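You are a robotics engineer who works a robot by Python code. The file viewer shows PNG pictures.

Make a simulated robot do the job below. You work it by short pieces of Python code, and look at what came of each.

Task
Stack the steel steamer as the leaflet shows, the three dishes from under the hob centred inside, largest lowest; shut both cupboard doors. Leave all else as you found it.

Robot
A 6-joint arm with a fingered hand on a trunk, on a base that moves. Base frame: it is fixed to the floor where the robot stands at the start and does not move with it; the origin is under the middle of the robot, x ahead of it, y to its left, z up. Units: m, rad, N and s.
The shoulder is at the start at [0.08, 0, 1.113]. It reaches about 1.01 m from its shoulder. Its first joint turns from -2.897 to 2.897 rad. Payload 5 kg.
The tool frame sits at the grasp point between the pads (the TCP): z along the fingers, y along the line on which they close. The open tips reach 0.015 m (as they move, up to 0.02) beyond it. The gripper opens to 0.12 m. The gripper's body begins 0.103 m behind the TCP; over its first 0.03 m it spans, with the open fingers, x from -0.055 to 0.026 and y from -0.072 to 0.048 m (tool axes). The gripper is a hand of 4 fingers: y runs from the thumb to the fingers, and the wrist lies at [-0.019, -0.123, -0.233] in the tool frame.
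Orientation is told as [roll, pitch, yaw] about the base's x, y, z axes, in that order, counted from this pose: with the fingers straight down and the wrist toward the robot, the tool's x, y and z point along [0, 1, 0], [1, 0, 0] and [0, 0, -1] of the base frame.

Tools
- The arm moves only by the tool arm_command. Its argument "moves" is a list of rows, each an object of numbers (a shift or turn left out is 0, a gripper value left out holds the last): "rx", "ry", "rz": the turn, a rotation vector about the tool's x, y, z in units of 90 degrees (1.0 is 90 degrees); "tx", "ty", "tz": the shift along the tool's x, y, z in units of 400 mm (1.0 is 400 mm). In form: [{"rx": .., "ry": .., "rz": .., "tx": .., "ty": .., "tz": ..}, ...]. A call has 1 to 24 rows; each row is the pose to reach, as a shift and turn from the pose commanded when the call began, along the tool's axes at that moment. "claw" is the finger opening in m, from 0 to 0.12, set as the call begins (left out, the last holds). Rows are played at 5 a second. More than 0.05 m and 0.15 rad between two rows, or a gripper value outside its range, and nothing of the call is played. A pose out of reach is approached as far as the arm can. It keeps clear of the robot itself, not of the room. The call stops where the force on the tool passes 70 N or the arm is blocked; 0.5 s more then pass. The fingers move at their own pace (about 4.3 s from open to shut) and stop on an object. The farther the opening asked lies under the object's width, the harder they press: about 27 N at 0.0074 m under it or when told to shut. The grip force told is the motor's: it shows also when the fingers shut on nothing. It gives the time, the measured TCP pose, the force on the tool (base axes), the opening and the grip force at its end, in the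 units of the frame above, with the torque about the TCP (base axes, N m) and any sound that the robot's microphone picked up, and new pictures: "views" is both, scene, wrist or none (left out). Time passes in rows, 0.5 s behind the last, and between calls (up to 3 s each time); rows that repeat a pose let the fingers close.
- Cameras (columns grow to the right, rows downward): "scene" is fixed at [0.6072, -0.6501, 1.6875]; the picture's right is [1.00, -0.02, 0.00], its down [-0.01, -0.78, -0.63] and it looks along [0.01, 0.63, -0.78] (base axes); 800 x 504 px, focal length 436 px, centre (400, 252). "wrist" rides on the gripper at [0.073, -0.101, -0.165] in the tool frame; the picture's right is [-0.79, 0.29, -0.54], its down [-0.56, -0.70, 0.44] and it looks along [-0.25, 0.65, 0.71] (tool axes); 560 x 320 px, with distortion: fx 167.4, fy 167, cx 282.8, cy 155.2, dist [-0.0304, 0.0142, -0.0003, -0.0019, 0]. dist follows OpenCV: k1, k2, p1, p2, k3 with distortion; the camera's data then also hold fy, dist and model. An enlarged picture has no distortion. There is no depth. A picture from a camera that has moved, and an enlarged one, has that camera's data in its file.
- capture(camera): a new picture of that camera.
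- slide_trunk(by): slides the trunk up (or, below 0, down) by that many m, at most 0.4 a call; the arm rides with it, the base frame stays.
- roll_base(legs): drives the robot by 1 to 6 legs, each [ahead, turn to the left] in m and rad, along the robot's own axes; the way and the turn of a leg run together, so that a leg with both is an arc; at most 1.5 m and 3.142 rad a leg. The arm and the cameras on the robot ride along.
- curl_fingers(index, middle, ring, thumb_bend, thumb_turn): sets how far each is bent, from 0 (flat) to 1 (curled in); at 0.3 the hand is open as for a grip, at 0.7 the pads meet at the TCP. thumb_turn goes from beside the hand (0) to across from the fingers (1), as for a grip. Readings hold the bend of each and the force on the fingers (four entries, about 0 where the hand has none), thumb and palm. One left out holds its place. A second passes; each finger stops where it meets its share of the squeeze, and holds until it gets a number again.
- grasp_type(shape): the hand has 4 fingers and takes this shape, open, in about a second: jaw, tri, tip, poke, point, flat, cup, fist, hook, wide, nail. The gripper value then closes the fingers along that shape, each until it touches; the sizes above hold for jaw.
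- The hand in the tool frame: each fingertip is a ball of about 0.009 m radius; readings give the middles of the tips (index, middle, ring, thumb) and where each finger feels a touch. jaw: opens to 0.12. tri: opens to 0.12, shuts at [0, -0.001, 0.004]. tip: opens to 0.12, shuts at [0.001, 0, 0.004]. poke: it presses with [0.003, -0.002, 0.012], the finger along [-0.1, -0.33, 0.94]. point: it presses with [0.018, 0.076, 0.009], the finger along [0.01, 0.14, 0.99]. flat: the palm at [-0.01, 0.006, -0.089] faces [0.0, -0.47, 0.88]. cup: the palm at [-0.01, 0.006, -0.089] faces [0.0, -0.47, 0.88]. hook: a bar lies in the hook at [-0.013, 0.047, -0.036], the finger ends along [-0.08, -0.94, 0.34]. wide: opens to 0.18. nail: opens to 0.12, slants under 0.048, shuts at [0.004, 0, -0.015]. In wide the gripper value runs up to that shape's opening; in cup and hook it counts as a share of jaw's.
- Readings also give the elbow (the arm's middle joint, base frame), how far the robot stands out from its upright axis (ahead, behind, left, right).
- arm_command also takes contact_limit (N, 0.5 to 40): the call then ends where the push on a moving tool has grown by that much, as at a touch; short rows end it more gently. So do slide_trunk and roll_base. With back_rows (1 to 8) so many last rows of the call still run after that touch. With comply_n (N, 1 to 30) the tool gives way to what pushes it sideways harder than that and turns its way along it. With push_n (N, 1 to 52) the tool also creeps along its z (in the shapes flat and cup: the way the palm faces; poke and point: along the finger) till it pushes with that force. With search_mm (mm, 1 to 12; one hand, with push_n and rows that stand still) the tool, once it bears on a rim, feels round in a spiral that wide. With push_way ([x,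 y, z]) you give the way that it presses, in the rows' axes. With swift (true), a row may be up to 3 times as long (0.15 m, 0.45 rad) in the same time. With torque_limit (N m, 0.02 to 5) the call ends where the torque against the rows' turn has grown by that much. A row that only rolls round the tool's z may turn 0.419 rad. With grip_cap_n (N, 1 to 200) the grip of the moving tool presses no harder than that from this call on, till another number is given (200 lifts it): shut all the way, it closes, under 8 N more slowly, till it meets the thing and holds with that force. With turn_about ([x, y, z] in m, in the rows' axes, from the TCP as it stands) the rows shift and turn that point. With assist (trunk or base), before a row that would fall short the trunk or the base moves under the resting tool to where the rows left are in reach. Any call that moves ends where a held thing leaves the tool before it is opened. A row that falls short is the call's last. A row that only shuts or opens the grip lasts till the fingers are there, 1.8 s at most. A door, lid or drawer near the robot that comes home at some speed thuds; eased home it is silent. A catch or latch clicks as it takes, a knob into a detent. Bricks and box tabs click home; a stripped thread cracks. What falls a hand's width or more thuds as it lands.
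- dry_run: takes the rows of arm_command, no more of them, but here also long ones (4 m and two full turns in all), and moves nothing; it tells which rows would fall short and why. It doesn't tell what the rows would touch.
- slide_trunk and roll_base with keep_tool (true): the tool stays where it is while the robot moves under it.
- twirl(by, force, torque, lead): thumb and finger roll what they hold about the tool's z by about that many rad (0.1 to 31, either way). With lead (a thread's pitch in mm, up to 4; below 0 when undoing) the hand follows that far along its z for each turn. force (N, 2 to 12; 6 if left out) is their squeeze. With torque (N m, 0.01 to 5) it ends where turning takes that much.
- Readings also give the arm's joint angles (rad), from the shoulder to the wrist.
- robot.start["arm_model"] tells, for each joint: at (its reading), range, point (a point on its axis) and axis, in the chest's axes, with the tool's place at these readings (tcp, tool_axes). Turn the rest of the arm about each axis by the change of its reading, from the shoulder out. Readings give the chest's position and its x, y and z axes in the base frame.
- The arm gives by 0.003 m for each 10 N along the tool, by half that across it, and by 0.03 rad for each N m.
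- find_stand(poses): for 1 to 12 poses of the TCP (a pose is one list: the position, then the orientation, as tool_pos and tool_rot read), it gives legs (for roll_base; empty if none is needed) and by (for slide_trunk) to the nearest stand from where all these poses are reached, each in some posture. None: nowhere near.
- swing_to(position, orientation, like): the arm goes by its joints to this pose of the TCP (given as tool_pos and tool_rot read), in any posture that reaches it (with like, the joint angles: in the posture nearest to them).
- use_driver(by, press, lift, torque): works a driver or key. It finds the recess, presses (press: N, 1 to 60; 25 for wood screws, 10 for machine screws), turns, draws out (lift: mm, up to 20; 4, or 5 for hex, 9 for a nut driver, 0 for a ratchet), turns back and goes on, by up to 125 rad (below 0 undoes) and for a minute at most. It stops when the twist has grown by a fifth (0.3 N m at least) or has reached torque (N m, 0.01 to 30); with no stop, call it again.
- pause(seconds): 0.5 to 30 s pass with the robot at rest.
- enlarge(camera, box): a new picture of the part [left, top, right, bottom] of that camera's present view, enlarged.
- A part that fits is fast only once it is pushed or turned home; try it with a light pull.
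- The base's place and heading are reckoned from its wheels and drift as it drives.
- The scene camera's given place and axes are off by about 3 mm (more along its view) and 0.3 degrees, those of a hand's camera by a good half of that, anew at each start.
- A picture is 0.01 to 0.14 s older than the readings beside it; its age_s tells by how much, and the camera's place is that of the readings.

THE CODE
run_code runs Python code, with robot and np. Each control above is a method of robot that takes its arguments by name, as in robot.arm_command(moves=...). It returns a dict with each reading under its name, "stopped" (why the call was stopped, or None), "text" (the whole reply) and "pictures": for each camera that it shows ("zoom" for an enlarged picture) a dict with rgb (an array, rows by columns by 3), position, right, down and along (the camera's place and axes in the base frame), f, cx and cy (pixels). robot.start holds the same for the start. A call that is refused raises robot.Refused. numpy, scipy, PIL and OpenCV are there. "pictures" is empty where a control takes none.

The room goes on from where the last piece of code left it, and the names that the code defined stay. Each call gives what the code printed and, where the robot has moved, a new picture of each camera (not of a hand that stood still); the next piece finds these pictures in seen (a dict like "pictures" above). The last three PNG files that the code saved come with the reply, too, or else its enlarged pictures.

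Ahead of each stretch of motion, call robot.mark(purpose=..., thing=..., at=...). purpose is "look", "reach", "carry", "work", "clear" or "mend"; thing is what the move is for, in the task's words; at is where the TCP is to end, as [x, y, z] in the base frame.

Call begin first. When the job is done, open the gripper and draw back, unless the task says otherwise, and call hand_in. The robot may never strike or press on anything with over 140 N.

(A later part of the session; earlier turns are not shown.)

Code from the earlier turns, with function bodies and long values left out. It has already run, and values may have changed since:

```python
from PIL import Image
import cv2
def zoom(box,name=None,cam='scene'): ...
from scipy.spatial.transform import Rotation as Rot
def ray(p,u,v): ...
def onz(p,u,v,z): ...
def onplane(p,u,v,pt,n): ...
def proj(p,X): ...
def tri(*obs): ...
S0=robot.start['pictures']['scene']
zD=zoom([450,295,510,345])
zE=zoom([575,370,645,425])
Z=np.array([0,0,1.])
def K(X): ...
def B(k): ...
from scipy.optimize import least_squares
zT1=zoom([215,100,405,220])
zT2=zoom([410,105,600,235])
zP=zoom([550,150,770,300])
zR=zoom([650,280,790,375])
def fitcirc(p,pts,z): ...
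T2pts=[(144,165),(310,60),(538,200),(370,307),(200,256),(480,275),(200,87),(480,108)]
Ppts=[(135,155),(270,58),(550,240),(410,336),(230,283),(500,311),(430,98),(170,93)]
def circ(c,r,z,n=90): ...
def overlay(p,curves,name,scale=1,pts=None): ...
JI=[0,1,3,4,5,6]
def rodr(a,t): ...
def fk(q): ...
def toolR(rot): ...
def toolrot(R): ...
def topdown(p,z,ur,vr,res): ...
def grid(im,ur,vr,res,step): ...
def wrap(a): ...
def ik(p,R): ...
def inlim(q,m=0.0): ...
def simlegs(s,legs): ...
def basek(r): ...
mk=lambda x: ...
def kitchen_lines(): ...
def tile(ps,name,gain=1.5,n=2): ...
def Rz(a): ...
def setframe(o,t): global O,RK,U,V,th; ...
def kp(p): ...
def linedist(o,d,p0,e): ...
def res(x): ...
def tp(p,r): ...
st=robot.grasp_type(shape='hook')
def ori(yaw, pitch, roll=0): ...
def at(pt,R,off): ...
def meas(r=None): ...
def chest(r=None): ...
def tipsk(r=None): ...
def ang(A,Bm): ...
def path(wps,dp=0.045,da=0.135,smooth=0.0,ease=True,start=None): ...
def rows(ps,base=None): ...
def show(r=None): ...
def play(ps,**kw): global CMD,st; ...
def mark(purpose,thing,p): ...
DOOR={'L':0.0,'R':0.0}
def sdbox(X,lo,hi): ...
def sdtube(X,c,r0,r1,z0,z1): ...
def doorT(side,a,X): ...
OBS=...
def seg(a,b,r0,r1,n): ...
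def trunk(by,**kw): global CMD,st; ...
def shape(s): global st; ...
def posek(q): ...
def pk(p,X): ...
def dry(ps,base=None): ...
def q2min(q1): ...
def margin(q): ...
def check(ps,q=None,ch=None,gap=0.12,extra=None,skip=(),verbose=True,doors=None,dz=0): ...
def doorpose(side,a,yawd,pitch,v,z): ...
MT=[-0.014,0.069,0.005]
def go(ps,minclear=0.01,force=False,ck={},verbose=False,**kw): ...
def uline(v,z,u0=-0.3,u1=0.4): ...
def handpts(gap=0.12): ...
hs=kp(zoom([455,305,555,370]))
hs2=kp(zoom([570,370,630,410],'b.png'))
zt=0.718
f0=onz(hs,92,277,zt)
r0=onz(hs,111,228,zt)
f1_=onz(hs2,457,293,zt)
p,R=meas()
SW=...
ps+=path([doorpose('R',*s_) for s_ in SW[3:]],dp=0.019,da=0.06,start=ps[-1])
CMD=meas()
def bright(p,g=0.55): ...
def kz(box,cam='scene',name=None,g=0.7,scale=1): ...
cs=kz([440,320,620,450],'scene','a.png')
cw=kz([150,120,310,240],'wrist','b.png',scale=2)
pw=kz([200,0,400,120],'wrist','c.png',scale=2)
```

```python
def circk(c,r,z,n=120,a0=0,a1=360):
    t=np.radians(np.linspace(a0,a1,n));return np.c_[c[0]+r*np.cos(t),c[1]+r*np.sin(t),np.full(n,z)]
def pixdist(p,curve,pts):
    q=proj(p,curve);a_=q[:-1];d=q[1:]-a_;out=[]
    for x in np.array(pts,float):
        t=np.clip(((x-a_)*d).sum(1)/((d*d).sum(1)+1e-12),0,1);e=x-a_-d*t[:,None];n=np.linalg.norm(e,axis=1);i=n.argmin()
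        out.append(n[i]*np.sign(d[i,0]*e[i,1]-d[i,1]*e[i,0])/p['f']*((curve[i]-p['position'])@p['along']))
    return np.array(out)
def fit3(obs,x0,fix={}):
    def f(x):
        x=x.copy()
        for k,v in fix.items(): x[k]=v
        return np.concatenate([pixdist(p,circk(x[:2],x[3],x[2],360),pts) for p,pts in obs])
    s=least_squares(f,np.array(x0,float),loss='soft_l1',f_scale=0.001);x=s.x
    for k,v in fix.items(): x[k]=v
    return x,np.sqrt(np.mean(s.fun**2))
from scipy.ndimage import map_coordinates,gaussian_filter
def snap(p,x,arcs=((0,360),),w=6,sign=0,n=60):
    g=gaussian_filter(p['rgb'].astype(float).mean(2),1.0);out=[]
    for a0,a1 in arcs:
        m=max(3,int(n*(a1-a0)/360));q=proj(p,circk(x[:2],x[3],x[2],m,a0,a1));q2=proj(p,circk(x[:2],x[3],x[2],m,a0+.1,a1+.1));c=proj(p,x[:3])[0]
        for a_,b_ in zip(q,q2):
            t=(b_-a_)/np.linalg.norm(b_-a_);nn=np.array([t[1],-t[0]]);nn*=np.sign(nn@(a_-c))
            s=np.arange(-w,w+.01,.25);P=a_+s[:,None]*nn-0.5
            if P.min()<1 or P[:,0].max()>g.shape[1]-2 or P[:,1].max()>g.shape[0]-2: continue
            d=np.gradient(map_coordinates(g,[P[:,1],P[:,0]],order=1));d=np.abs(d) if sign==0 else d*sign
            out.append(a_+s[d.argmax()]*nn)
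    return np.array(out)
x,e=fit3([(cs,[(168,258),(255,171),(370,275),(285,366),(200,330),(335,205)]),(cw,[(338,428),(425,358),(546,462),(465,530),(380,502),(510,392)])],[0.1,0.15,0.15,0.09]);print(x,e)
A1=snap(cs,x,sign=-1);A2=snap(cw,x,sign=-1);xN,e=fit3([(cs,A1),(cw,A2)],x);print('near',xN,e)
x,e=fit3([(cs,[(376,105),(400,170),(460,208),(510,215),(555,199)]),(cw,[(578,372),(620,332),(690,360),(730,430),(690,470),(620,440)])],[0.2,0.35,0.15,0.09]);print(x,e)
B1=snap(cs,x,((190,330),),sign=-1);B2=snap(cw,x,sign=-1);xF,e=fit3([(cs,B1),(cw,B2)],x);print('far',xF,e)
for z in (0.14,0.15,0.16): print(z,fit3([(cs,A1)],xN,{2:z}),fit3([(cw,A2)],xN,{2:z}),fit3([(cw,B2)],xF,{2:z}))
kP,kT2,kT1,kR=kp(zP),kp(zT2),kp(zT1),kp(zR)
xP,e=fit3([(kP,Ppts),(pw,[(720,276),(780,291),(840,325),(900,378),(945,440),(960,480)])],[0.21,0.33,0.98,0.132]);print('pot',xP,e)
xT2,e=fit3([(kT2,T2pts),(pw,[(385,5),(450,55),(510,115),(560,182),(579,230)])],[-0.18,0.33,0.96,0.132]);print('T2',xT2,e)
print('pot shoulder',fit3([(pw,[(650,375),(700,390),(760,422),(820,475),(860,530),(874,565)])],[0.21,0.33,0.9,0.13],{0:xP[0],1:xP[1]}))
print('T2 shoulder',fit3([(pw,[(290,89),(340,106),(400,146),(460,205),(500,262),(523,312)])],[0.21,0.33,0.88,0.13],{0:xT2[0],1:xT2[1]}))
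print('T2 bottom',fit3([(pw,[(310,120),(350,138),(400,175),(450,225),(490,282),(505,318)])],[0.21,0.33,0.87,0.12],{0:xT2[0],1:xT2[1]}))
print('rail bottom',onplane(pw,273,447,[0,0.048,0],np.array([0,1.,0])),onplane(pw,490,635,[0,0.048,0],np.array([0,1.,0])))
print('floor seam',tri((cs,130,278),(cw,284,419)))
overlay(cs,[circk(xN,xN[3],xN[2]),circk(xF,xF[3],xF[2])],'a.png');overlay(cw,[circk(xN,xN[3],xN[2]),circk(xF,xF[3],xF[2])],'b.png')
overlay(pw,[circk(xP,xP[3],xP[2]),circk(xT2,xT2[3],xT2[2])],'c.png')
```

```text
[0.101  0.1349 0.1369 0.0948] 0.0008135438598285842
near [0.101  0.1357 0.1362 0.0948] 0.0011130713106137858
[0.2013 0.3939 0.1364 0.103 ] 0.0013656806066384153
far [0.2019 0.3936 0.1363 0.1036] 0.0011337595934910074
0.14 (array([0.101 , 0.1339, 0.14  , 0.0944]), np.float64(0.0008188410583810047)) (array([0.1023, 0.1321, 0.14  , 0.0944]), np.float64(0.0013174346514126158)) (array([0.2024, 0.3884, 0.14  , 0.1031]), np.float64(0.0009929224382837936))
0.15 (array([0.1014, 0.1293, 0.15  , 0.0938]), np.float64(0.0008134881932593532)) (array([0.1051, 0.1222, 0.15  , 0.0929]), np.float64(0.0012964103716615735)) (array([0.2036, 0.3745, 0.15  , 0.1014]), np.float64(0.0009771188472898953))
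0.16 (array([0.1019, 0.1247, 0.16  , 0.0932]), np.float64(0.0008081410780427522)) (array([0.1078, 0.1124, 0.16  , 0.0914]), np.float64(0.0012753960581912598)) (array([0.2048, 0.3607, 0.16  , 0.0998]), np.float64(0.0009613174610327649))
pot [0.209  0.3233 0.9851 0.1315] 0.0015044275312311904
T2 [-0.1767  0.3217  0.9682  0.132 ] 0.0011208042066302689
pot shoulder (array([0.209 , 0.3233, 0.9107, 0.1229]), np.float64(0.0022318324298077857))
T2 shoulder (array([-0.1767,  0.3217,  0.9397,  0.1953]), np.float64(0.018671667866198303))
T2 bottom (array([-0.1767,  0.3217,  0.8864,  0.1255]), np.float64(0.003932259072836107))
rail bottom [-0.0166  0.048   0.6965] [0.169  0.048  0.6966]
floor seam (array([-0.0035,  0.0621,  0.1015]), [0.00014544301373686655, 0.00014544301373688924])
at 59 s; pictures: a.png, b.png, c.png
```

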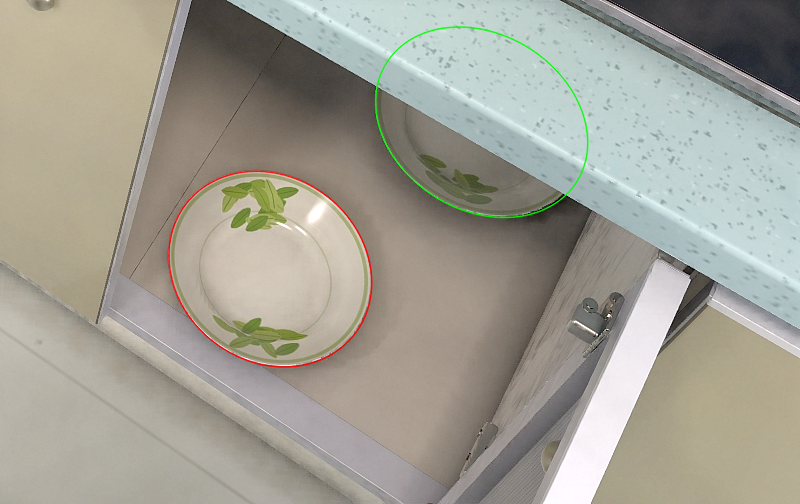

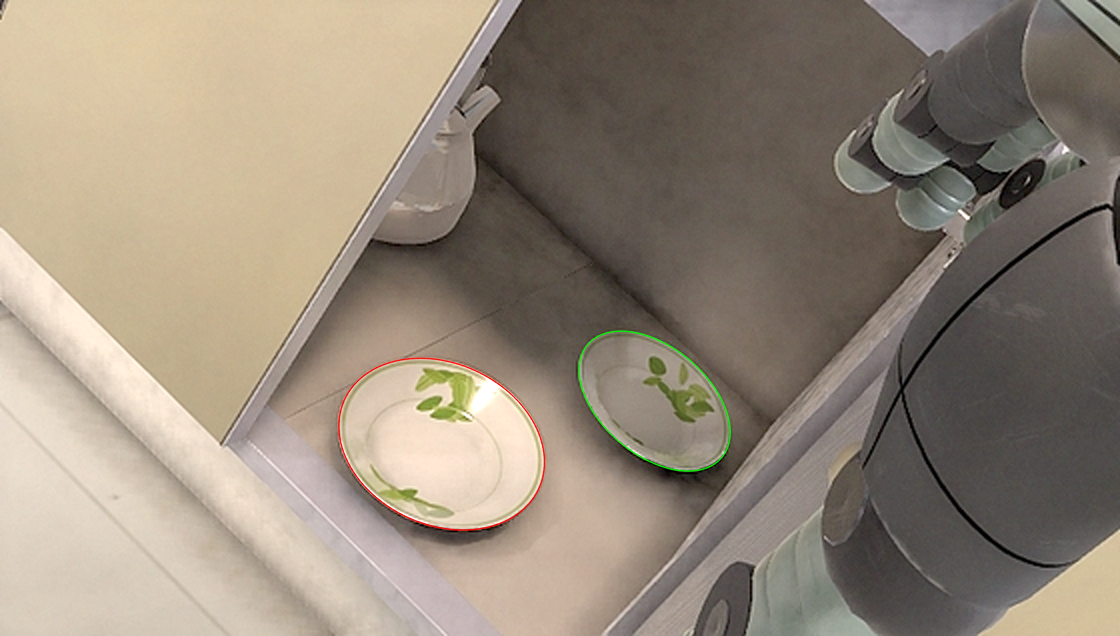

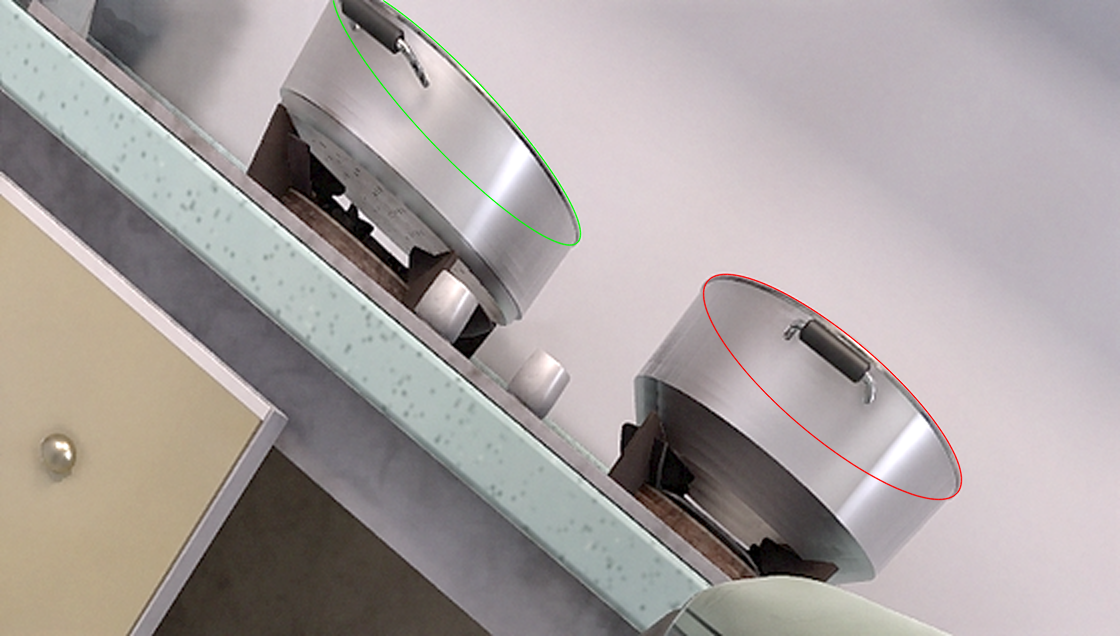

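```python
from scipy.interpolate import CubicSpline
import time
OBS['pot']=lambda X:sdtube(X,(0.209,0.323),0.127,0.133,0.81,0.985)
OBS['T2']=lambda X:sdtube(X,(-0.177,0.322),0.127,0.133,0.81,0.968)
OBS['floor']=lambda X:sdbox(X,[-1.15,0.0,-0.1],[1.1,0.6,0.105])
def bodyk(q,H,cp,cR):
    p,R,pts,_=fk(q);arm=np.vstack([seg(pts[1],pts[2],0.065,0.06,5),seg(pts[3],pts[4],0.05,0.05,5)])
    al=np.vstack([arm,np.c_[H[:,:3]@R.T+p,H[:,3]]]);return al[:,:3]@cR.T+cp,al[:,3],cp+cR@p,cR@R
def jplan(qa,qb,vias,clear=0.03,gap=0.12,n=25,skip=(),dz=0,wq=0.12):
    cp,cR=chest();cp=cp+Z*dz;H=handpts(gap);H=np.vstack([H[::3],H[[15,31,47,61]],H[-6:]]);m=len(vias);tt=np.linspace(0,1,n)
    def Q(x):
        Y=np.zeros((m+2,7));Y[0]=qa;Y[-1]=qb;Y[1:-1][:,JI]=x.reshape(m,6);return CubicSpline(np.linspace(0,1,m+2),Y,bc_type='natural')(tt)
    def dist(X,r): return np.min([f(X) for k,f in OBS.items() if k not in skip],0)-r
    c0=min(dist(*bodyk(qa,H,cp,cR)[:2]).min(),clear);c1=min(dist(*bodyk(qb,H,cp,cR)[:2]).min(),clear)
    need=np.minimum(clear,np.minimum(c0+tt*0.15,c1+(1-tt)*0.15))
    def f(x):
        qs=Q(x);b=[bodyk(q,H,cp,cR) for q in qs];P=np.array([y[2] for y in b])
        d=dist(np.vstack([y[0] for y in b]),np.concatenate([y[1] for y in b])).reshape(n,-1)
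        return np.r_[np.diff(P,axis=0).ravel(),wq*np.diff(qs,axis=0).ravel(),10*np.sqrt((np.maximum(need[:,None]-d,0)**2).sum(1)),[3*max(0,0.05-margin(q)) for q in qs]]
    s=least_squares(f,np.array(vias)[:,JI].ravel(),max_nfev=40);tt=np.linspace(0,1,200);return Q(s.x)
def jrows(qs,end=None,dp=0.045,da=0.135,dq=0.22):
    ps=[posek(q) for q in qs];s=np.r_[0,np.cumsum([max(np.linalg.norm(b[0]-a_[0])/dp,ang(a_[1],b[1])/da,np.abs(q2-q1).max()/dq) for a_,b,q1,q2 in zip(ps,ps[1:],qs,qs[1:])])]
    n=int(np.ceil(s[-1]+1.25));w=np.ones(n);w[0]=.55;w[-1]=.4;w[-2]=.8;sc=np.cumsum(w)/w.sum()
    e0=(CMD[0]-ps[0][0],Rot.from_matrix(CMD[1]@ps[0][1].T).as_rotvec());e1=(end[0]-ps[-1][0],Rot.from_matrix(end[1]@ps[-1][1].T).as_rotvec()) if end else e0
    out=[]
    for t in sc:
        p,R=posek(np.array([np.interp(t*s[-1],s,qs[:,j]) for j in range(7)]))
        out.append((p+e0[0]*(1-t)+e1[0]*t,Rot.from_rotvec(e0[1]*(1-t)+e1[1]*t).as_matrix()@R))
    return out
def iks(pose,dz=0,ch=None):
    cp,cR=ch or chest();return [q for q in ik(cR.T@(pose[0]-cp-Z*dz),cR.T@pose[1]) if inlim(q)]
def doorpose(side,a,yawd,pitch,v,z):
    sg=-1 if side=='L' else 1
    return at(doorT(side,a,[0.09 if sg>0 else -0.10,v,z]),ori(90+sg*yawd,pitch),MT)
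preL=doorpose('L',0,0,16,-0.025,0.7315);print(iks(preL))
qa=np.array(st['joint angles']);qb=[q for q in iks(preL) if q[5]>0][0]
vias=[qa+(qb-qa)*t for t in (.25,.5,.75)]
for v in vias: v[1]=-0.22;v[3]=1.2
t0=time.time();qs=jplan(qa,qb,vias);print(time.time()-t0)
ps=jrows(qs,preL);o=check(ps);print(dry(ps))
```

```text
[array([-0.5   , -0.0737,  0.    ,  0.8649, -2.6776, -1.223 ,  2.7936]), array([-0.5   , -0.0737,  0.    ,  0.8649,  0.464 ,  1.223 , -0.348 ])]
3.1329309940338135
0 [ 0.274 -0.285  0.67 ] [ 1.48 -0.04  1.55  1.11 -1.79 -1.76] lim 0.22 step 0.07 doorR 0.007 top 0.199
1 [ 0.249 -0.251  0.659] [ 1.37 -0.11  1.6   1.1  -1.65 -1.72] lim 0.36 step 0.14 doorR 0.016 top 0.171
2 [ 0.22  -0.22   0.648] [ 1.24 -0.19  1.66  1.08 -1.48 -1.67] lim 0.53 step 0.17 doorR 0.019 top 0.145
3 [ 0.191 -0.19   0.636] [ 1.08 -0.25  1.69  1.06 -1.28 -1.58] lim 0.23 step 0.20 doorR 0.043 top 0.123
4 [ 0.169 -0.16   0.618] [ 0.91 -0.27  1.68  1.02 -1.07 -1.46] lim 0.09 step 0.21 doorR 0.055 top 0.106
5 [ 0.152 -0.128  0.595] [ 0.74 -0.25  1.61  0.97 -0.86 -1.31] lim 0.06 step 0.21 doorR 0.069 top 0.103
6 [ 0.136 -0.101  0.572] [ 0.58 -0.23  1.53  0.91 -0.64 -1.17] lim 0.05 step 0.21 doorR 0.092 rail 0.097
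7 [ 0.12  -0.082  0.552] [ 0.44 -0.21  1.45  0.86 -0.43 -1.06] lim 0.07 step 0.21 rail 0.094 doorL 0.110
8 [ 0.104 -0.072  0.537] [ 0.31 -0.21  1.37  0.81 -0.22 -0.97] lim 0.07 step 0.21 doorL 0.093 rail 0.099
9 [ 0.089 -0.07   0.528] [ 0.19 -0.21  1.3   1.09 -0.   -1.23] lim 0.07 step 0.28 doorL 0.076 rail 0.104
10 [ 0.073 -0.072  0.527] [ 0.07 -0.22  1.23  0.7   0.21 -0.83] lim 0.06 step 0.40 doorL 0.061 rail 0.107
11 [ 0.055 -0.077  0.534] [-0.04 -0.23  1.16  0.66  0.42 -0.77] lim 0.05 step 0.21 doorL 0.046 rail 0.109
12 [ 0.035 -0.084  0.548] [-0.15 -0.23  1.1   0.61  0.63 -0.71] lim 0.05 step 0.20 doorL 0.031 rail 0.106
13 [ 0.012 -0.089  0.567] [-0.24 -0.23  1.04  0.57  0.81 -0.65] lim 0.05 step 0.18 doorL 0.030 rail 0.104
14 [-0.014 -0.089  0.589] [-0.33 -0.21  0.99  0.54  0.96 -0.59] lim 0.07 step 0.15 doorL 0.037 rail 0.096
15 [-0.043 -0.082  0.613] [-0.39 -0.18  0.95  0.51  1.07 -0.52] lim 0.10 step 0.12 doorL 0.037 top 0.075
16 [-0.075 -0.068  0.637] [-0.45 -0.14  0.91  0.49  1.16 -0.44] lim 0.14 step 0.08 doorL 0.030 top 0.051
17 [-0.101 -0.055  0.657] [-0.48 -0.1   0.88  0.47  1.2  -0.38] lim 0.18 step 0.06 doorL 0.021 top 0.030
18 [-0.114 -0.049  0.667] [-0.5  -0.07  0.86  0.46  1.22 -0.35] lim 0.21 step 0.03 doorL 0.018 top 0.020
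every row is in reach
at 61 s; pictures: scene, wrist
```

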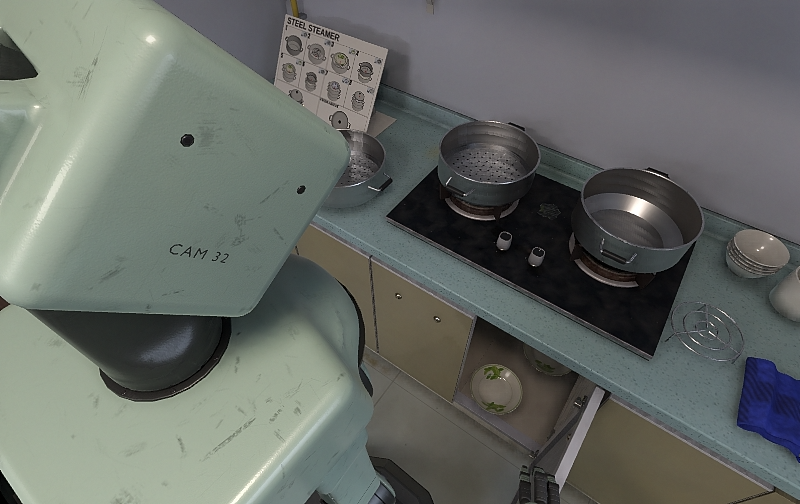

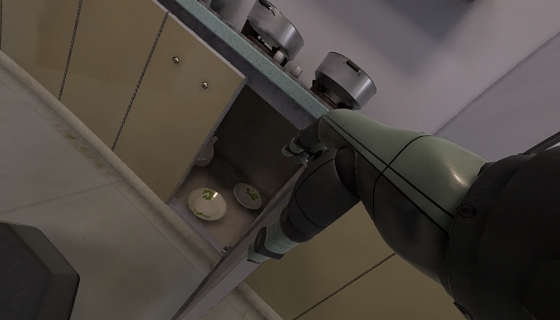

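```python
mark('reach','left cupboard door',doorpose('L',0,0,24,0.034,0.722)[0])
play(ps);print(tipsk(),st['fingertips'])
INS=[(0,0,14,0.005,0.7325),(0,0,13.5,0.018,0.7315),(0,0,15.5,0.026,0.730),(0,0,19,0.032,0.727),(0,0,24,0.034,0.724)]
WP=[(2,2,27,0.034,0.723),(4,4,32,0.034,0.722),(7,8,39,0.035,0.721),(11,15,47,0.037,0.719),(14,19,53,0.04,0.716),(18,22,56,0.040,0.713)]
SW=[(25,25,58,0.039,0.71),(35,26,59,0.04,0.708),(45,25,60,0.043,0.706),(55,24,60,0.046,0.705),(65,22,60,0.048,0.704),(76,20,60,0.05,0.704),(88,20,60,0.05,0.704)]
o2=check([doorpose('L',*s_) for s_ in INS+WP+SW],doors=[{'L':s_[0]} for s_ in INS+WP+SW])
```

```text
t 65.4 stop: None | p [-0.1137 -0.047   0.6674] err mm [0.3 1.8 0.8] deg [ 0.26 -0.17 -0.3 ] F [-0.8 -0.4  0.4] T [ 0.03 -0.    0.01] gap 0.1126 grip 0.1 ff [0.0, 0.0, 0.0, 0.1, 0.0, 0.0] q [-0.497, -0.07, 0.0, 0.857, 0.464, 1.23, -0.351] chest z 1.288
   > joints allow a turn about the tool's z of: [3.142, -2.443]
[[-0.1226 -0.0244  0.7306]
 [-0.0996 -0.0252  0.7332]
 [-0.0777 -0.0285  0.7337]
 [-0.1144 -0.0642  0.6003]] [[0.0088, 0.067, 0.0046], [-0.0142, 0.0692, 0.0032], [-0.0361, 0.0688, 0.0], [0.0008, -0.0692, 0.0017]]
0 [-0.114 -0.017  0.667] [-0.44  0.04  0.69  0.39  1.29 -0.28] lim 0.32 step 0.17 doorL 0.003 top 0.005
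1 [-0.114 -0.003  0.666] [-0.42  0.1   0.59  0.36  1.33 -0.25] lim 0.38 step 0.10 doorL 0.002 top 0.004
2 [-0.114  0.003  0.665] [-0.41  0.07  0.67  0.37  1.25 -0.27] lim 0.35 step 0.08 doorL 0.001 top 0.003
3 [-0.114  0.005  0.663] [-0.41  0.02  0.81  0.41  1.11 -0.31] lim 0.30 step 0.14 doorL 0.000 top 0.002
4 [-0.114  0.001  0.663] [-0.42 -0.06  0.99  0.48  0.94 -0.39] lim 0.22 step 0.18 doorL -0.001 top 0.001
5 [-0.114 -0.01   0.664] [-0.47 -0.11  1.1   0.63  0.88 -0.52] lim 0.17 step 0.15 doorL -0.001 top -0.000
6 [-0.115 -0.022  0.666] [-0.53 -0.17  1.25  0.85  0.8  -0.72] lim 0.11 step 0.22 doorL -0.001 top -0.000
7 [-0.118 -0.039  0.671] [-0.63 -0.22  1.41  1.23  0.79 -1.07] lim 0.07 step 0.38 doorL 0.000 top 0.001
8 [-0.125 -0.057  0.676] [-0.75 -0.22  1.55  1.61  0.96 -1.39] lim 0.09 step 0.39 doorL 0.003 top 0.006
9 [-0.13  -0.069  0.678] [-0.79 -0.21  1.62  1.8   1.07 -1.54] lim 0.12 step 0.19 doorL 0.005 top 0.011
10 [-0.135 -0.085  0.679] [-0.85 -0.2   1.66  1.88  1.18 -1.58] lim 0.13 step 0.11 doorL 0.003 top 0.024
11 [-0.145 -0.114  0.678] [-0.94 -0.2   1.68  1.93  1.33 -1.56] lim 0.17 step 0.15 doorL 0.000 top 0.050
12 [-0.16  -0.152  0.677] [-1.08 -0.22  1.7   1.95  1.47 -1.51] lim 0.26 step 0.14 doorL -0.002 top 0.084
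13 [-0.178 -0.187  0.676] [-1.21 -0.22  1.71  1.97  1.58 -1.48] lim 0.43 step 0.13 doorL -0.004 top 0.114
14 [-0.202 -0.218  0.675] [-1.34 -0.2   1.69  1.99  1.68 -1.44] lim 0.33 step 0.13 doorL -0.004 top 0.143
15 [-0.23  -0.246  0.674] [-1.45 -0.17  1.66  2.    1.75 -1.4 ] lim 0.26 step 0.11 doorL -0.005 top 0.169
16 [-0.266 -0.27   0.674] [-1.54 -0.11  1.6   2.01  1.8  -1.38] lim 0.20 step 0.09 doorL -0.004 top 0.192
17 [-0.313 -0.287  0.674] [-1.6   0.01  1.48  2.02  1.85 -1.35] lim 0.16 step 0.12 doorL -0.003 top 0.208
at 65 s; pictures: scene, wrist
```

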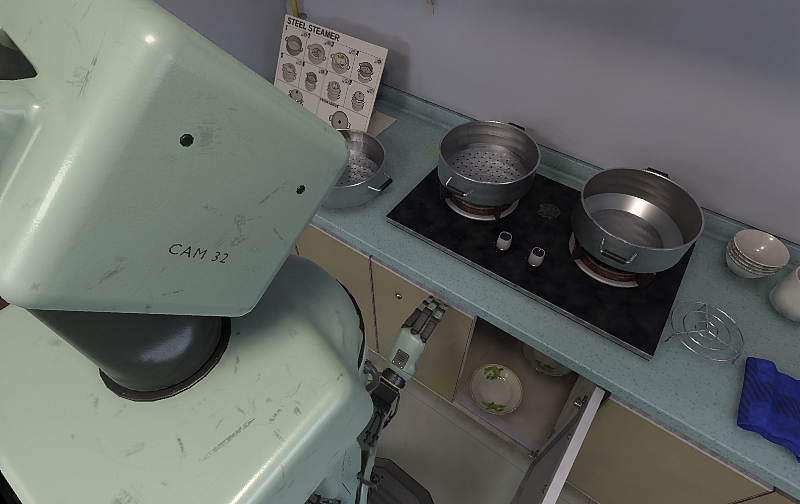

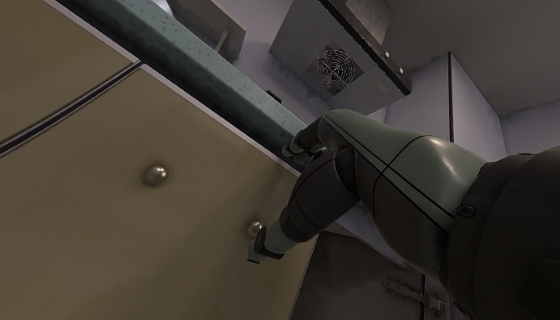

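```python
print(onplane(kp(S0),437,319,[0,-0.005,0],np.array([0,1.,0])))
ps=path([doorpose('L',*s_) for s_ in INS+WP[:4]],dp=0.009,da=0.06,smooth=0.3);print(len(ps))
mark('work','left cupboard door',doorpose('L',*SW[-1])[0])
ok=play(ps,contact_limit=25);print(tipsk())
hs=kz([400,275,520,355],'scene','a.png')
```

```text
[-0.1043 -0.005   0.6228]
18
t 71.1 stop: None | p [-0.125  -0.0575  0.6785] err mm [-0.  -0.4  2.9] deg [ 0.76  0.91 -0.24] F [ 2.1 -6.5  0.5] T [ 0.49  0.43 -0.27] gap 0.1127 grip 0.0 ff [14.0, 14.7, 0.0, 0.0, 0.0, 0.0] q [-0.745, -0.223, 0.0, 1.546, 1.602, 0.955, -1.368] chest z 1.2879
   > touch: [[0.0085, 0.0551, -0.0078], [-0.0123, 0.0893, -0.029], -, -]
   > joints allow a turn about the tool's z of: [2.618, -0.349]
[[-0.1184 -0.0079  0.7186]
 [-0.0958 -0.0079  0.7273]
 [-0.0763 -0.0178  0.7257]
 [-0.1395 -0.1043  0.6297]]
at 71 s; pictures: scene, wrist, a.png
```

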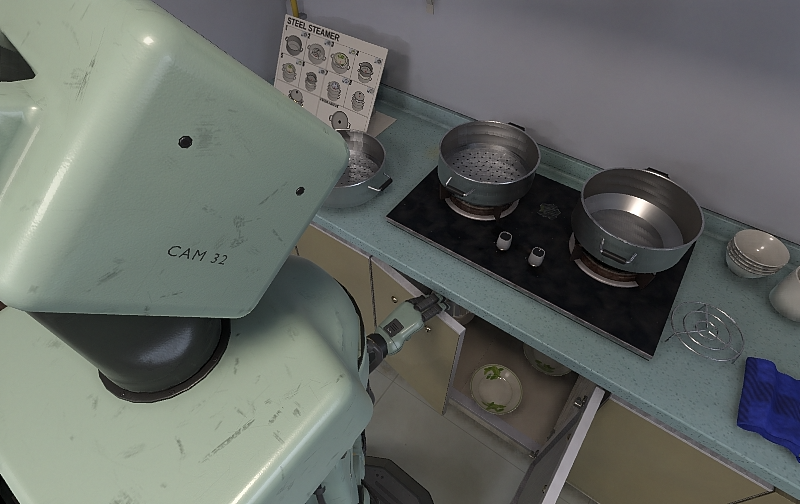

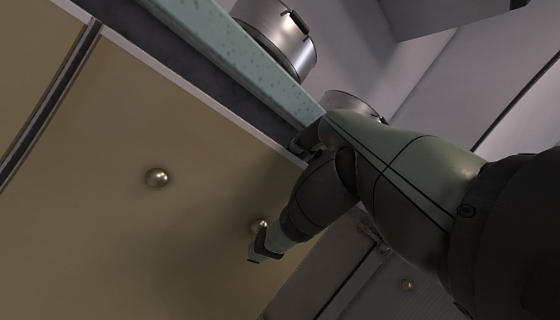

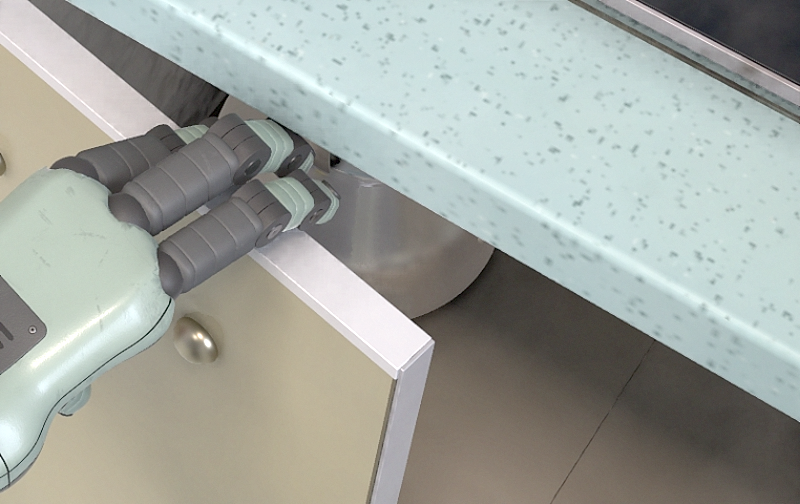

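```python
WP2=[(14,17,47,0.038,0.719),(18,21,52,0.040,0.716)]
ps=path([doorpose('L',*s_) for s_ in WP2],dp=0.011,da=0.05,ease=False)
ps+=path([doorpose('L',*s_) for s_ in SW],dp=0.018,da=0.06,start=ps[-1])
print(len(ps),dry(ps))
play(ps);DOOR['L']=88
print(tipsk())
cs2=kz([370,260,620,460],'scene','a.png');cw2=kz([150,100,390,300],'wrist','b.png',scale=2)
```

```text
22 every row is in reach
t 78.3 stop: None | p [-0.3128 -0.2853  0.6749] err mm [0.5 1.5 1.1] deg [-0.03 -0.15 -0.35] F [-0.4 -0.6  0.2] T [-0.01  0.   -0.01] gap 0.1123 grip 0.1 ff [0.0, 0.0, 0.1, 0.0, 0.1, 0.0] q [-1.593, 0.012, 0.0, 1.475, 2.018, 1.852, -1.354] chest z 1.2882
   > joints allow a turn about the tool's z of: [0.349, -1.396]
[[-0.3006 -0.2246  0.7061]
 [-0.278  -0.2314  0.7056]
 [-0.2583 -0.2407  0.7097]
 [-0.3304 -0.3419  0.6377]]
at 79 s; pictures: scene, wrist, a.png, b.png
```

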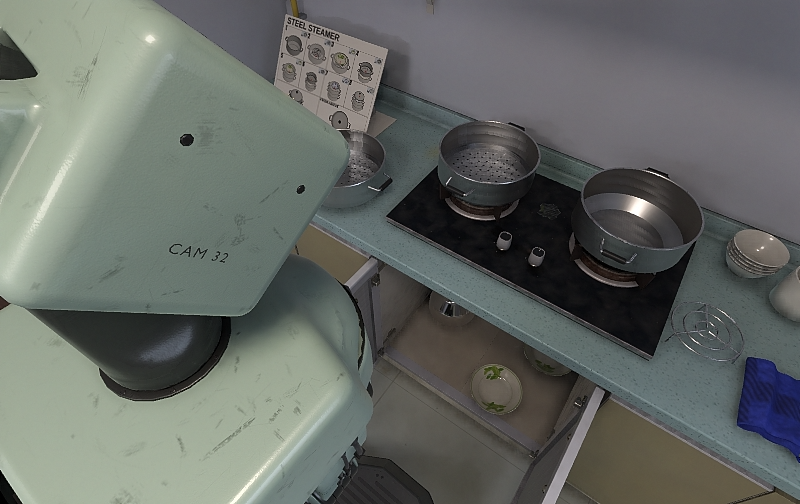

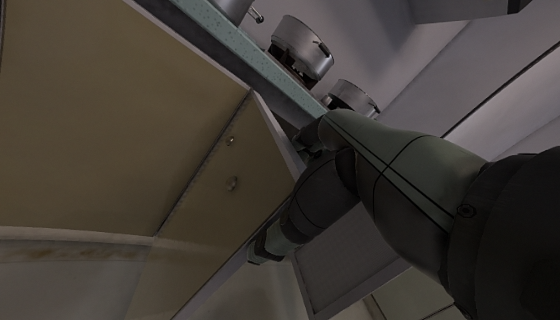

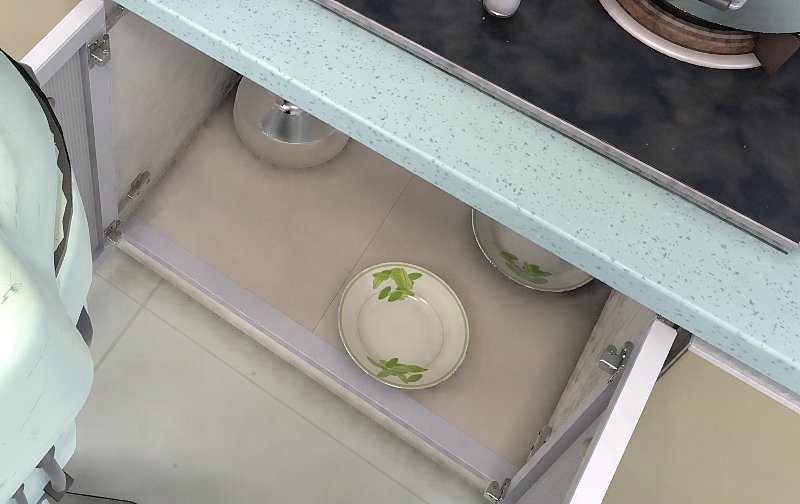

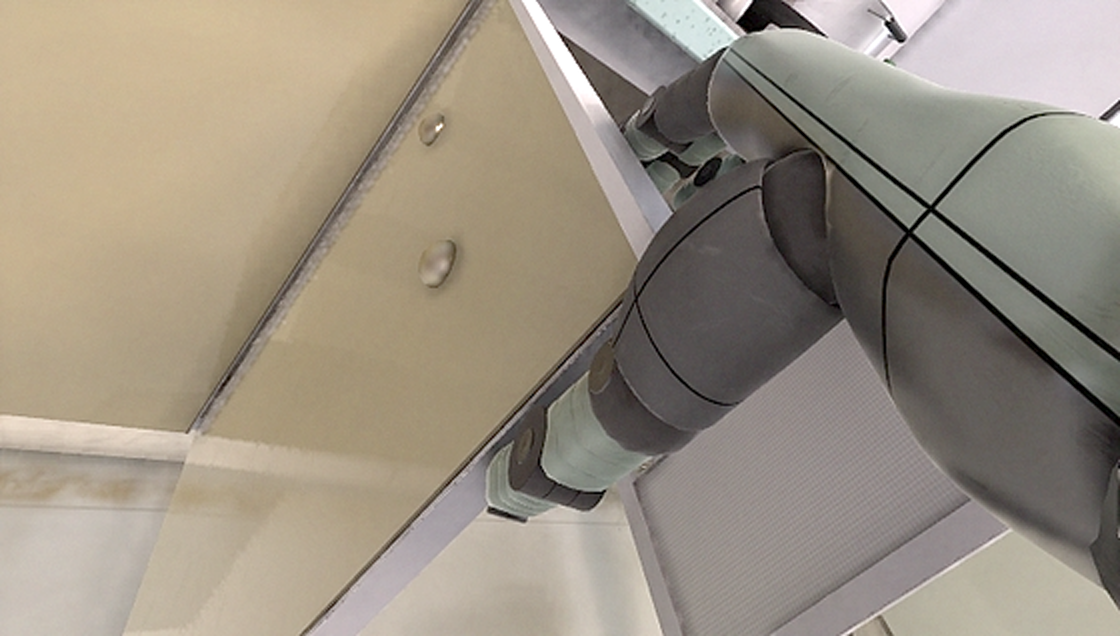

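```python
zt=0.718
a_,b_=onz(cs2,84,0,zt),onz(cs2,20,61,zt);print('left',a_,b_,np.degrees(np.arctan2(*(b_-a_)[[1,0]])))
a_,b_=onz(cs2,676,330,zt),onz(cs2,597,503,zt);print('right',a_,b_,np.degrees(np.arctan2(*(b_-a_)[[1,0]])))
print('kettle',fit3([(cs2,[(235,110),(250,150),(295,168),(335,155),(349,137)]),(cw,[(385,242),(420,244),(450,230)])],[-0.2,0.35,0.12,0.09],{2:0.115}))
print('back wall',onz(cw,590,264,0.10),onz(cw,480,160,0.10),onz(cw,775,418,0.10))
print('sill',tri((cs,121,274),(cw,269,405)),onz(cs2,137,220,0.115),onz(cs2,518,466,0.115))
CMD=meas();qa=np.array(st['joint angles'])
mid=(np.array([-0.02,-0.11,0.56]),ori(95,70));print(iks(mid))
qb=[q for q in iks(mid) if q[5]<0][0]
vias=[qa+(qb-qa)*t for t in (.2,.4,.6,.8)]
qs=jplan(qa,qb,vias,wq=0.05);ps=jrows(qs,mid);o=check(ps);print(dry(ps))
```

```text
left [-0.3372 -0.0053  0.718 ] [-0.3416 -0.1109  0.718 ] -92.41567845868367
right [0.3323 0.0077 0.718 ] [ 0.3292 -0.1732  0.718 ] -90.99966058558313
kettle (array([-0.2165,  0.356 ,  0.115 ,  0.0983]), np.float64(0.0026309942954168388))
back wall [-0.0045  0.5595  0.1   ] [-0.2236  0.5631  0.1   ] [0.331  0.5921 0.1   ]
sill (array([-0.0134,  0.0531,  0.1146]), [0.0032663520023539735, 0.0032663520023540147]) [-0.3175  0.0513  0.115 ] [0.32   0.0581 0.115 ]
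[array([ 0.0187, -0.3455,  0.    ,  1.5593,  0.4839, -0.2512, -0.5462]), array([ 0.0187, -0.3455,  0.    ,  1.5593, -2.6577,  0.2512,  2.5954])]
0 [-0.313 -0.283  0.683] [-1.59  0.    1.5   2.    1.86 -1.3 ] lim 0.15 step 0.06 doorL 0.003 top 0.203
1 [-0.312 -0.278  0.698] [-1.6  -0.01  1.53  1.97  1.87 -1.19] lim 0.14 step 0.11 doorL 0.002 top 0.199
2 [-0.311 -0.274  0.714] [-1.6  -0.03  1.57  1.94  1.89 -1.09] lim 0.12 step 0.11 doorL 0.003 top 0.197
3 [-0.308 -0.27   0.731] [-1.61 -0.04  1.6   1.9   1.9  -0.98] lim 0.11 step 0.10 doorL 0.006 top 0.196
4 [-0.303 -0.267  0.75 ] [-1.61 -0.06  1.64  1.86  1.91 -0.88] lim 0.09 step 0.10 doorL 0.011 top 0.197
5 [-0.296 -0.263  0.771] [-1.62 -0.08  1.67  1.81  1.93 -0.79] lim 0.08 step 0.09 doorL 0.018 top 0.197
6 [-0.282 -0.259  0.799] [-1.63 -0.11  1.71  1.71  1.95 -0.74] lim 0.06 step 0.10 doorL 0.036 top 0.200
7 [-0.27  -0.257  0.809] [-1.63 -0.12  1.7   1.63  1.96 -0.85] lim 0.05 step 0.11 doorL 0.037 top 0.202
8 [-0.263 -0.256  0.809] [-1.62 -0.13  1.68  1.58  1.96 -0.96] lim 0.05 step 0.12 doorL 0.031 top 0.202
9 [-0.257 -0.255  0.808] [-1.62 -0.13  1.66  1.54  1.95 -1.08] lim 0.05 step 0.12 doorL 0.027 top 0.202
10 [-0.251 -0.254  0.806] [-1.62 -0.14  1.64  1.51  1.95 -1.19] lim 0.06 step 0.11 doorL 0.030 top 0.201
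11 [-0.244 -0.253  0.803] [-1.61 -0.14  1.61  1.47  1.94 -1.3 ] lim 0.07 step 0.11 doorL 0.038 top 0.200
12 [-0.237 -0.251  0.8  ] [-1.6  -0.15  1.58  1.44  1.93 -1.41] lim 0.08 step 0.11 doorL 0.050 top 0.198
13 [-0.23  -0.249  0.796] [-1.6  -0.15  1.55  1.4   1.92 -1.51] lim 0.09 step 0.10 doorL 0.060 top 0.195
14 [-0.222 -0.245  0.791] [-1.58 -0.16  1.51  1.37  1.9  -1.59] lim 0.11 step 0.09 doorL 0.052 top 0.191
15 [-0.208 -0.235  0.78 ] [-1.54 -0.19  1.44  1.31  1.84 -1.61] lim 0.16 step 0.07 doorL 0.035 top 0.181
16 [-0.197 -0.222  0.762] [-1.49 -0.23  1.38  1.26  1.78 -1.4 ] lim 0.23 step 0.21 doorL 0.029 top 0.171
17 [-0.19  -0.214  0.748] [-1.45 -0.25  1.34  1.24  1.74 -1.2 ] lim 0.27 step 0.20 doorL 0.030 top 0.165
18 [-0.182 -0.208  0.735] [-1.41 -0.26  1.29  1.21  1.71 -1.  ] lim 0.30 step 0.20 doorL 0.034 top 0.161
19 [-0.172 -0.203  0.72 ] [-1.36 -0.26  1.23  1.19  1.69 -0.79] lim 0.32 step 0.21 doorL 0.042 top 0.156
20 [-0.155 -0.196  0.699] [-1.28 -0.24  1.1   1.15  1.69 -0.57] lim 0.32 step 0.22 doorL 0.053 top 0.150
21 [-0.133 -0.186  0.675] [-1.18 -0.17  0.88  1.08  1.73 -0.47] lim 0.28 step 0.22 doorL 0.061 top 0.145
22 [-0.119 -0.175  0.66 ] [-1.09 -0.1   0.72  1.02  1.75 -0.48] lim 0.25 step 0.17 doorL 0.066 top 0.137
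23 [-0.109 -0.16   0.648] [-1.   -0.05  0.6   0.96  1.75 -0.54] lim 0.26 step 0.12 doorL 0.073 top 0.125
24 [-0.099 -0.139  0.632] [-0.89 -0.    0.53  0.89  1.68 -0.6 ] lim 0.32 step 0.10 doorL 0.084 top 0.110
25 [-0.087 -0.111  0.607] [-0.77  0.01  0.53  0.82  1.53 -0.65] lim 0.33 step 0.15 doorL 0.096 top 0.102
26 [-0.077 -0.086  0.581] [-0.64 -0.01  0.61  0.76  1.32 -0.67] lim 0.28 step 0.21 rail 0.101 top 0.104
27 [-0.069 -0.069  0.561] [-0.54 -0.05  0.72  0.71  1.1  -0.67] lim 0.23 step 0.22 rail 0.095 top 0.112
28 [-0.062 -0.059  0.547] [-0.44 -0.09  0.85  0.67  0.88 -0.66] lim 0.19 step 0.22 rail 0.092 top 0.120
29 [-0.055 -0.056  0.539] [-0.35 -0.14  0.98  0.63  0.66 -0.64] lim 0.14 step 0.22 rail 0.094 top 0.127
30 [-0.048 -0.059  0.536] [-0.26 -0.18  1.11  0.59  0.45 -0.62] lim 0.10 step 0.22 rail 0.095 top 0.131
31 [-0.041 -0.068  0.539] [-0.17 -0.23  1.25  0.56  0.23 -0.6 ] lim 0.05 step 0.22 rail 0.096 top 0.128
32 [-0.032 -0.084  0.546] [-0.08 -0.28  1.39  0.52  0.01 -0.57] lim -0.00 step 0.22 rail 0.100 top 0.125
33 [-0.024 -0.1    0.555] [-0.02 -0.33  1.5   0.5  -0.16 -0.56] lim -0.05 step 0.17 rail 0.106 top 0.123
34 [-0.02 -0.11  0.56] [ 0.02 -0.35  1.56  0.48 -0.25 -0.55] lim -0.07 step 0.09 rail 0.110 top 0.123
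Traceback (most recent call last):
  File "code44", line 11, in <module>
    qs=jplan(qa,qb,vias,wq=0.05);ps=jrows(qs,mid);o=check(ps);print(dry(ps))
                                                                    ~~~^^^^
  File "code28", line 3, in dry
    t=robot.dry_run(moves=rows(ps,base))['text'];return t.split('\nfingertips')[0]
      ~~~~~~~~~~~~~^^^^^^^^^^^^^^^^^^^^^
Refused: the rows must be a list of 1 to 24 entries
at 79 s; pictures: none, as the robot has not moved
```

```python
DOOR.update(L=92,R=89)
def dry(ps,base=None):
    if len(ps)>24: ps=[ps[int(round(i))] for i in np.linspace(0,len(ps)-1,24)]
    t=robot.dry_run(moves=rows(ps,base))['text'];return t.split('\nfingertips')[0]
def qpath(ps,q=None,dz=0):
    return np.array([x[0] for x in check(ps,q=q,verbose=False,dz=dz)])
mid=(np.array([-0.02,-0.06,0.57]),ori(92,72));qb=[q for q in iks(mid) if q[5]<0][0];print(qb)
off=path([(CMD[0]+[0.04,-0.008,0.003],CMD[1]),(CMD[0]+[0.085,0.02,0.0],ori(75,62)),(CMD[0]+[0.135,0.095,-0.025],ori(82,64))],dp=0.004,da=0.02,smooth=4,ease=False)
q1s=qpath(off);qm=q1s[-1]
qs=jplan(qm,qb,[qm+(qb-qm)*t for t in (.33,.66)],wq=0.08)
qs=np.vstack([qa,q1s,qs[1:]]);ps=jrows(qs,mid);o=check(ps);print(dry(ps))
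```

```text
[-0.0322 -0.2387  0.      1.5338  0.087  -0.3366 -0.102 ]
0 [-0.289 -0.288  0.677] [-1.6  -0.05  1.55  2.01  1.86 -1.37] lim 0.14 step 0.08 doorL 0.008 top 0.209
1 [-0.247 -0.277  0.677] [-1.56 -0.18  1.69  2.02  1.78 -1.41] lim 0.22 step 0.14 doorL 0.043 top 0.197
2 [-0.216 -0.247  0.67 ] [-1.43 -0.29  1.77  2.02  1.6  -1.47] lim 0.41 step 0.19 doorL 0.051 top 0.170
3 [-0.194 -0.215  0.659] [-1.27 -0.34  1.79  2.02  1.38 -1.53] lim 0.38 step 0.22 doorL 0.036 top 0.141
4 [-0.175 -0.185  0.648] [-1.1  -0.36  1.77  1.99  1.18 -1.57] lim 0.16 step 0.20 doorL 0.041 top 0.117
5 [-0.158 -0.152  0.629] [-1.02 -0.33  1.6   1.79  1.08 -1.42] lim 0.08 step 0.21 doorL 0.047 top 0.102
6 [-0.145 -0.125  0.612] [-0.91 -0.29  1.44  1.57  0.96 -1.26] lim 0.06 step 0.22 doorL 0.062 top 0.095
7 [-0.134 -0.101  0.598] [-0.77 -0.26  1.33  1.36  0.83 -1.11] lim 0.06 step 0.22 doorL 0.080 top 0.089
8 [-0.121 -0.078  0.588] [-0.62 -0.23  1.26  1.14  0.69 -0.96] lim 0.05 step 0.22 rail 0.081 top 0.087
9 [-0.104 -0.06   0.577] [-0.46 -0.22  1.24  0.93  0.52 -0.82] lim 0.06 step 0.22 rail 0.069 top 0.091
10 [-0.086 -0.048  0.567] [-0.31 -0.21  1.25  0.71  0.34 -0.66] lim 0.07 step 0.22 rail 0.066 top 0.100
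11 [-0.07  -0.044  0.561] [-0.19 -0.21  1.31  0.5   0.13 -0.49] lim 0.07 step 0.21 rail 0.063 top 0.099
12 [-0.053 -0.048  0.562] [-0.1  -0.22  1.4   0.3  -0.09 -0.31] lim 0.06 step 0.22 rail 0.063 top 0.097
13 [-0.032 -0.055  0.567] [-0.05 -0.23  1.49  0.15 -0.26 -0.17] lim 0.05 step 0.17 rail 0.064 top 0.092
14 [-0.02 -0.06  0.57] [-0.03 -0.24  1.53  0.09 -0.34 -0.1 ] lim 0.04 step 0.08 rail 0.065 top 0.089
every row is in reach
at 80 s; pictures: scene, wrist
```

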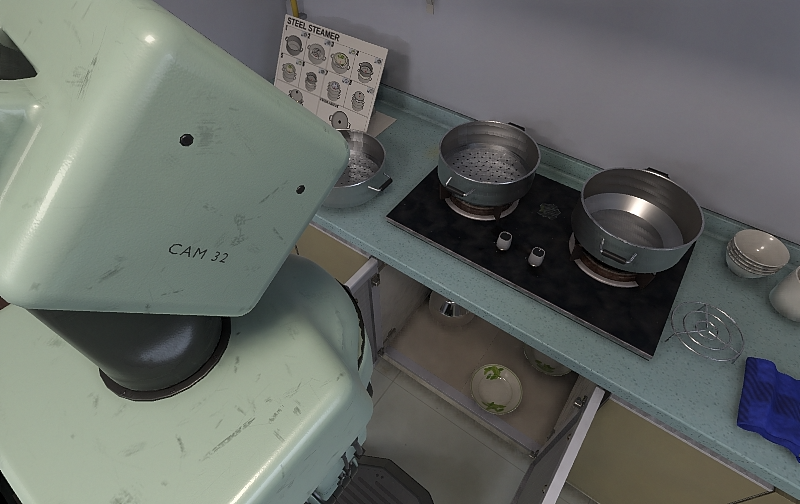

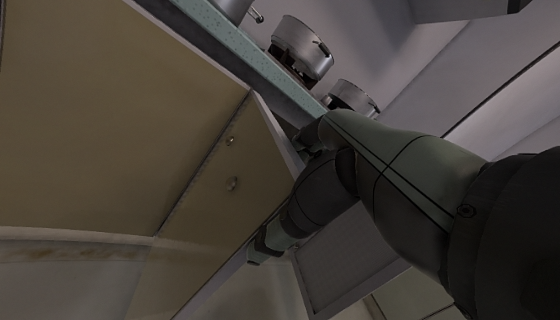

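```python
mark('clear','left cupboard door',mid[0])
play(ps)
cw3=kz([20,0,440,240],'wrist','a.png',scale=2)
```

```text
t 83.2 stop: None | p [-0.0218 -0.0606  0.569 ] err mm [-1.8 -0.6 -1. ] deg [0.39 0.18 0.25] F [-0.7  0.5 -0.8] T [-0.03  0.03  0.02] gap 0.1175 grip 0.1 ff [0.1, 0.1, 0.1, 0.0, 0.0, 0.0] q [-0.035, -0.237, 0.0, 1.527, 0.098, -0.326, -0.11] chest z 1.2882
   > joints allow a turn about the tool's z of: [0.0, 0.0]
at 83 s; pictures: scene, wrist, a.png
```

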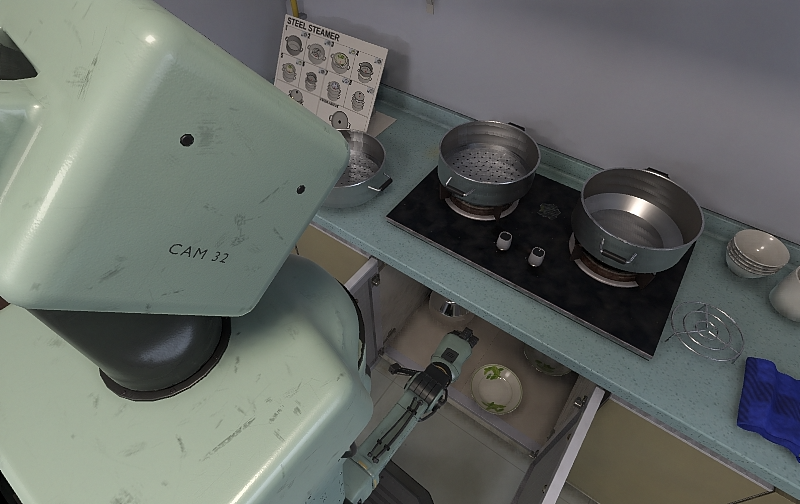

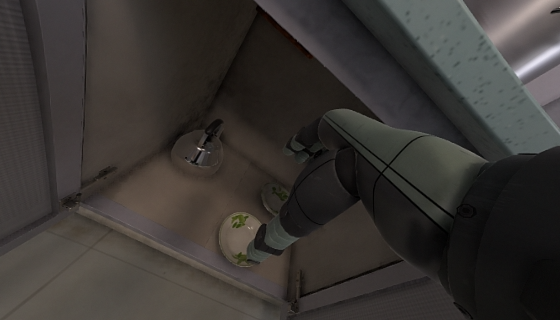

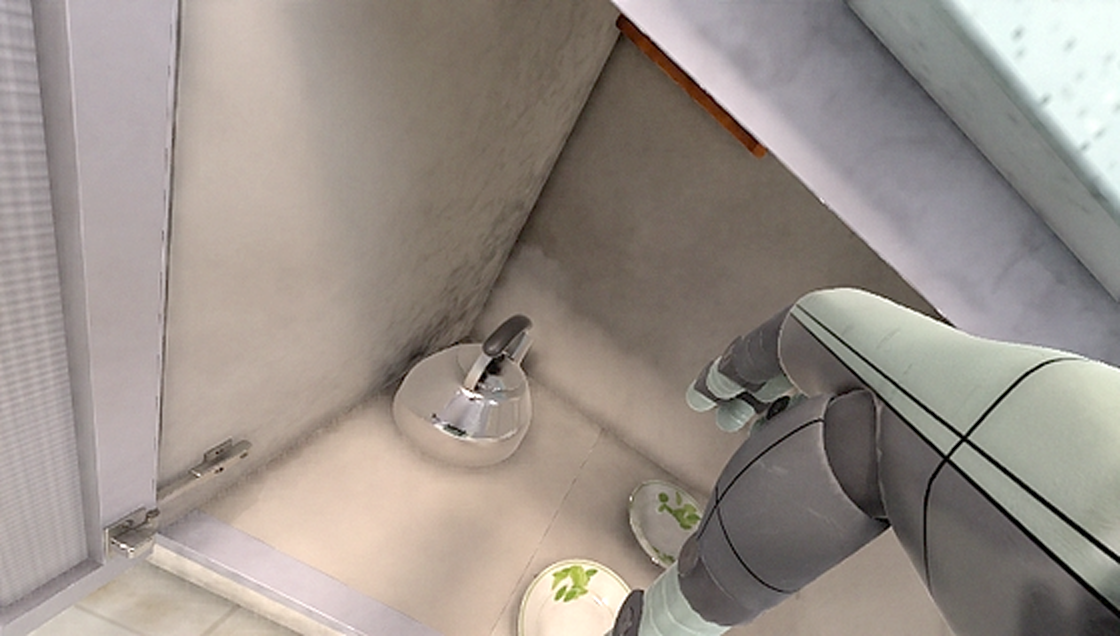

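```python
W4=kp(seen['wrist']);k1=kz([150,105,260,185],'wrist','a.png',scale=2);k2=kz([200,170,340,290],'wrist','b.png',scale=2);k3=kz([460,335,590,420],'scene','c.png')
```

```text
at 83 s; pictures: a.png, b.png, c.png
```

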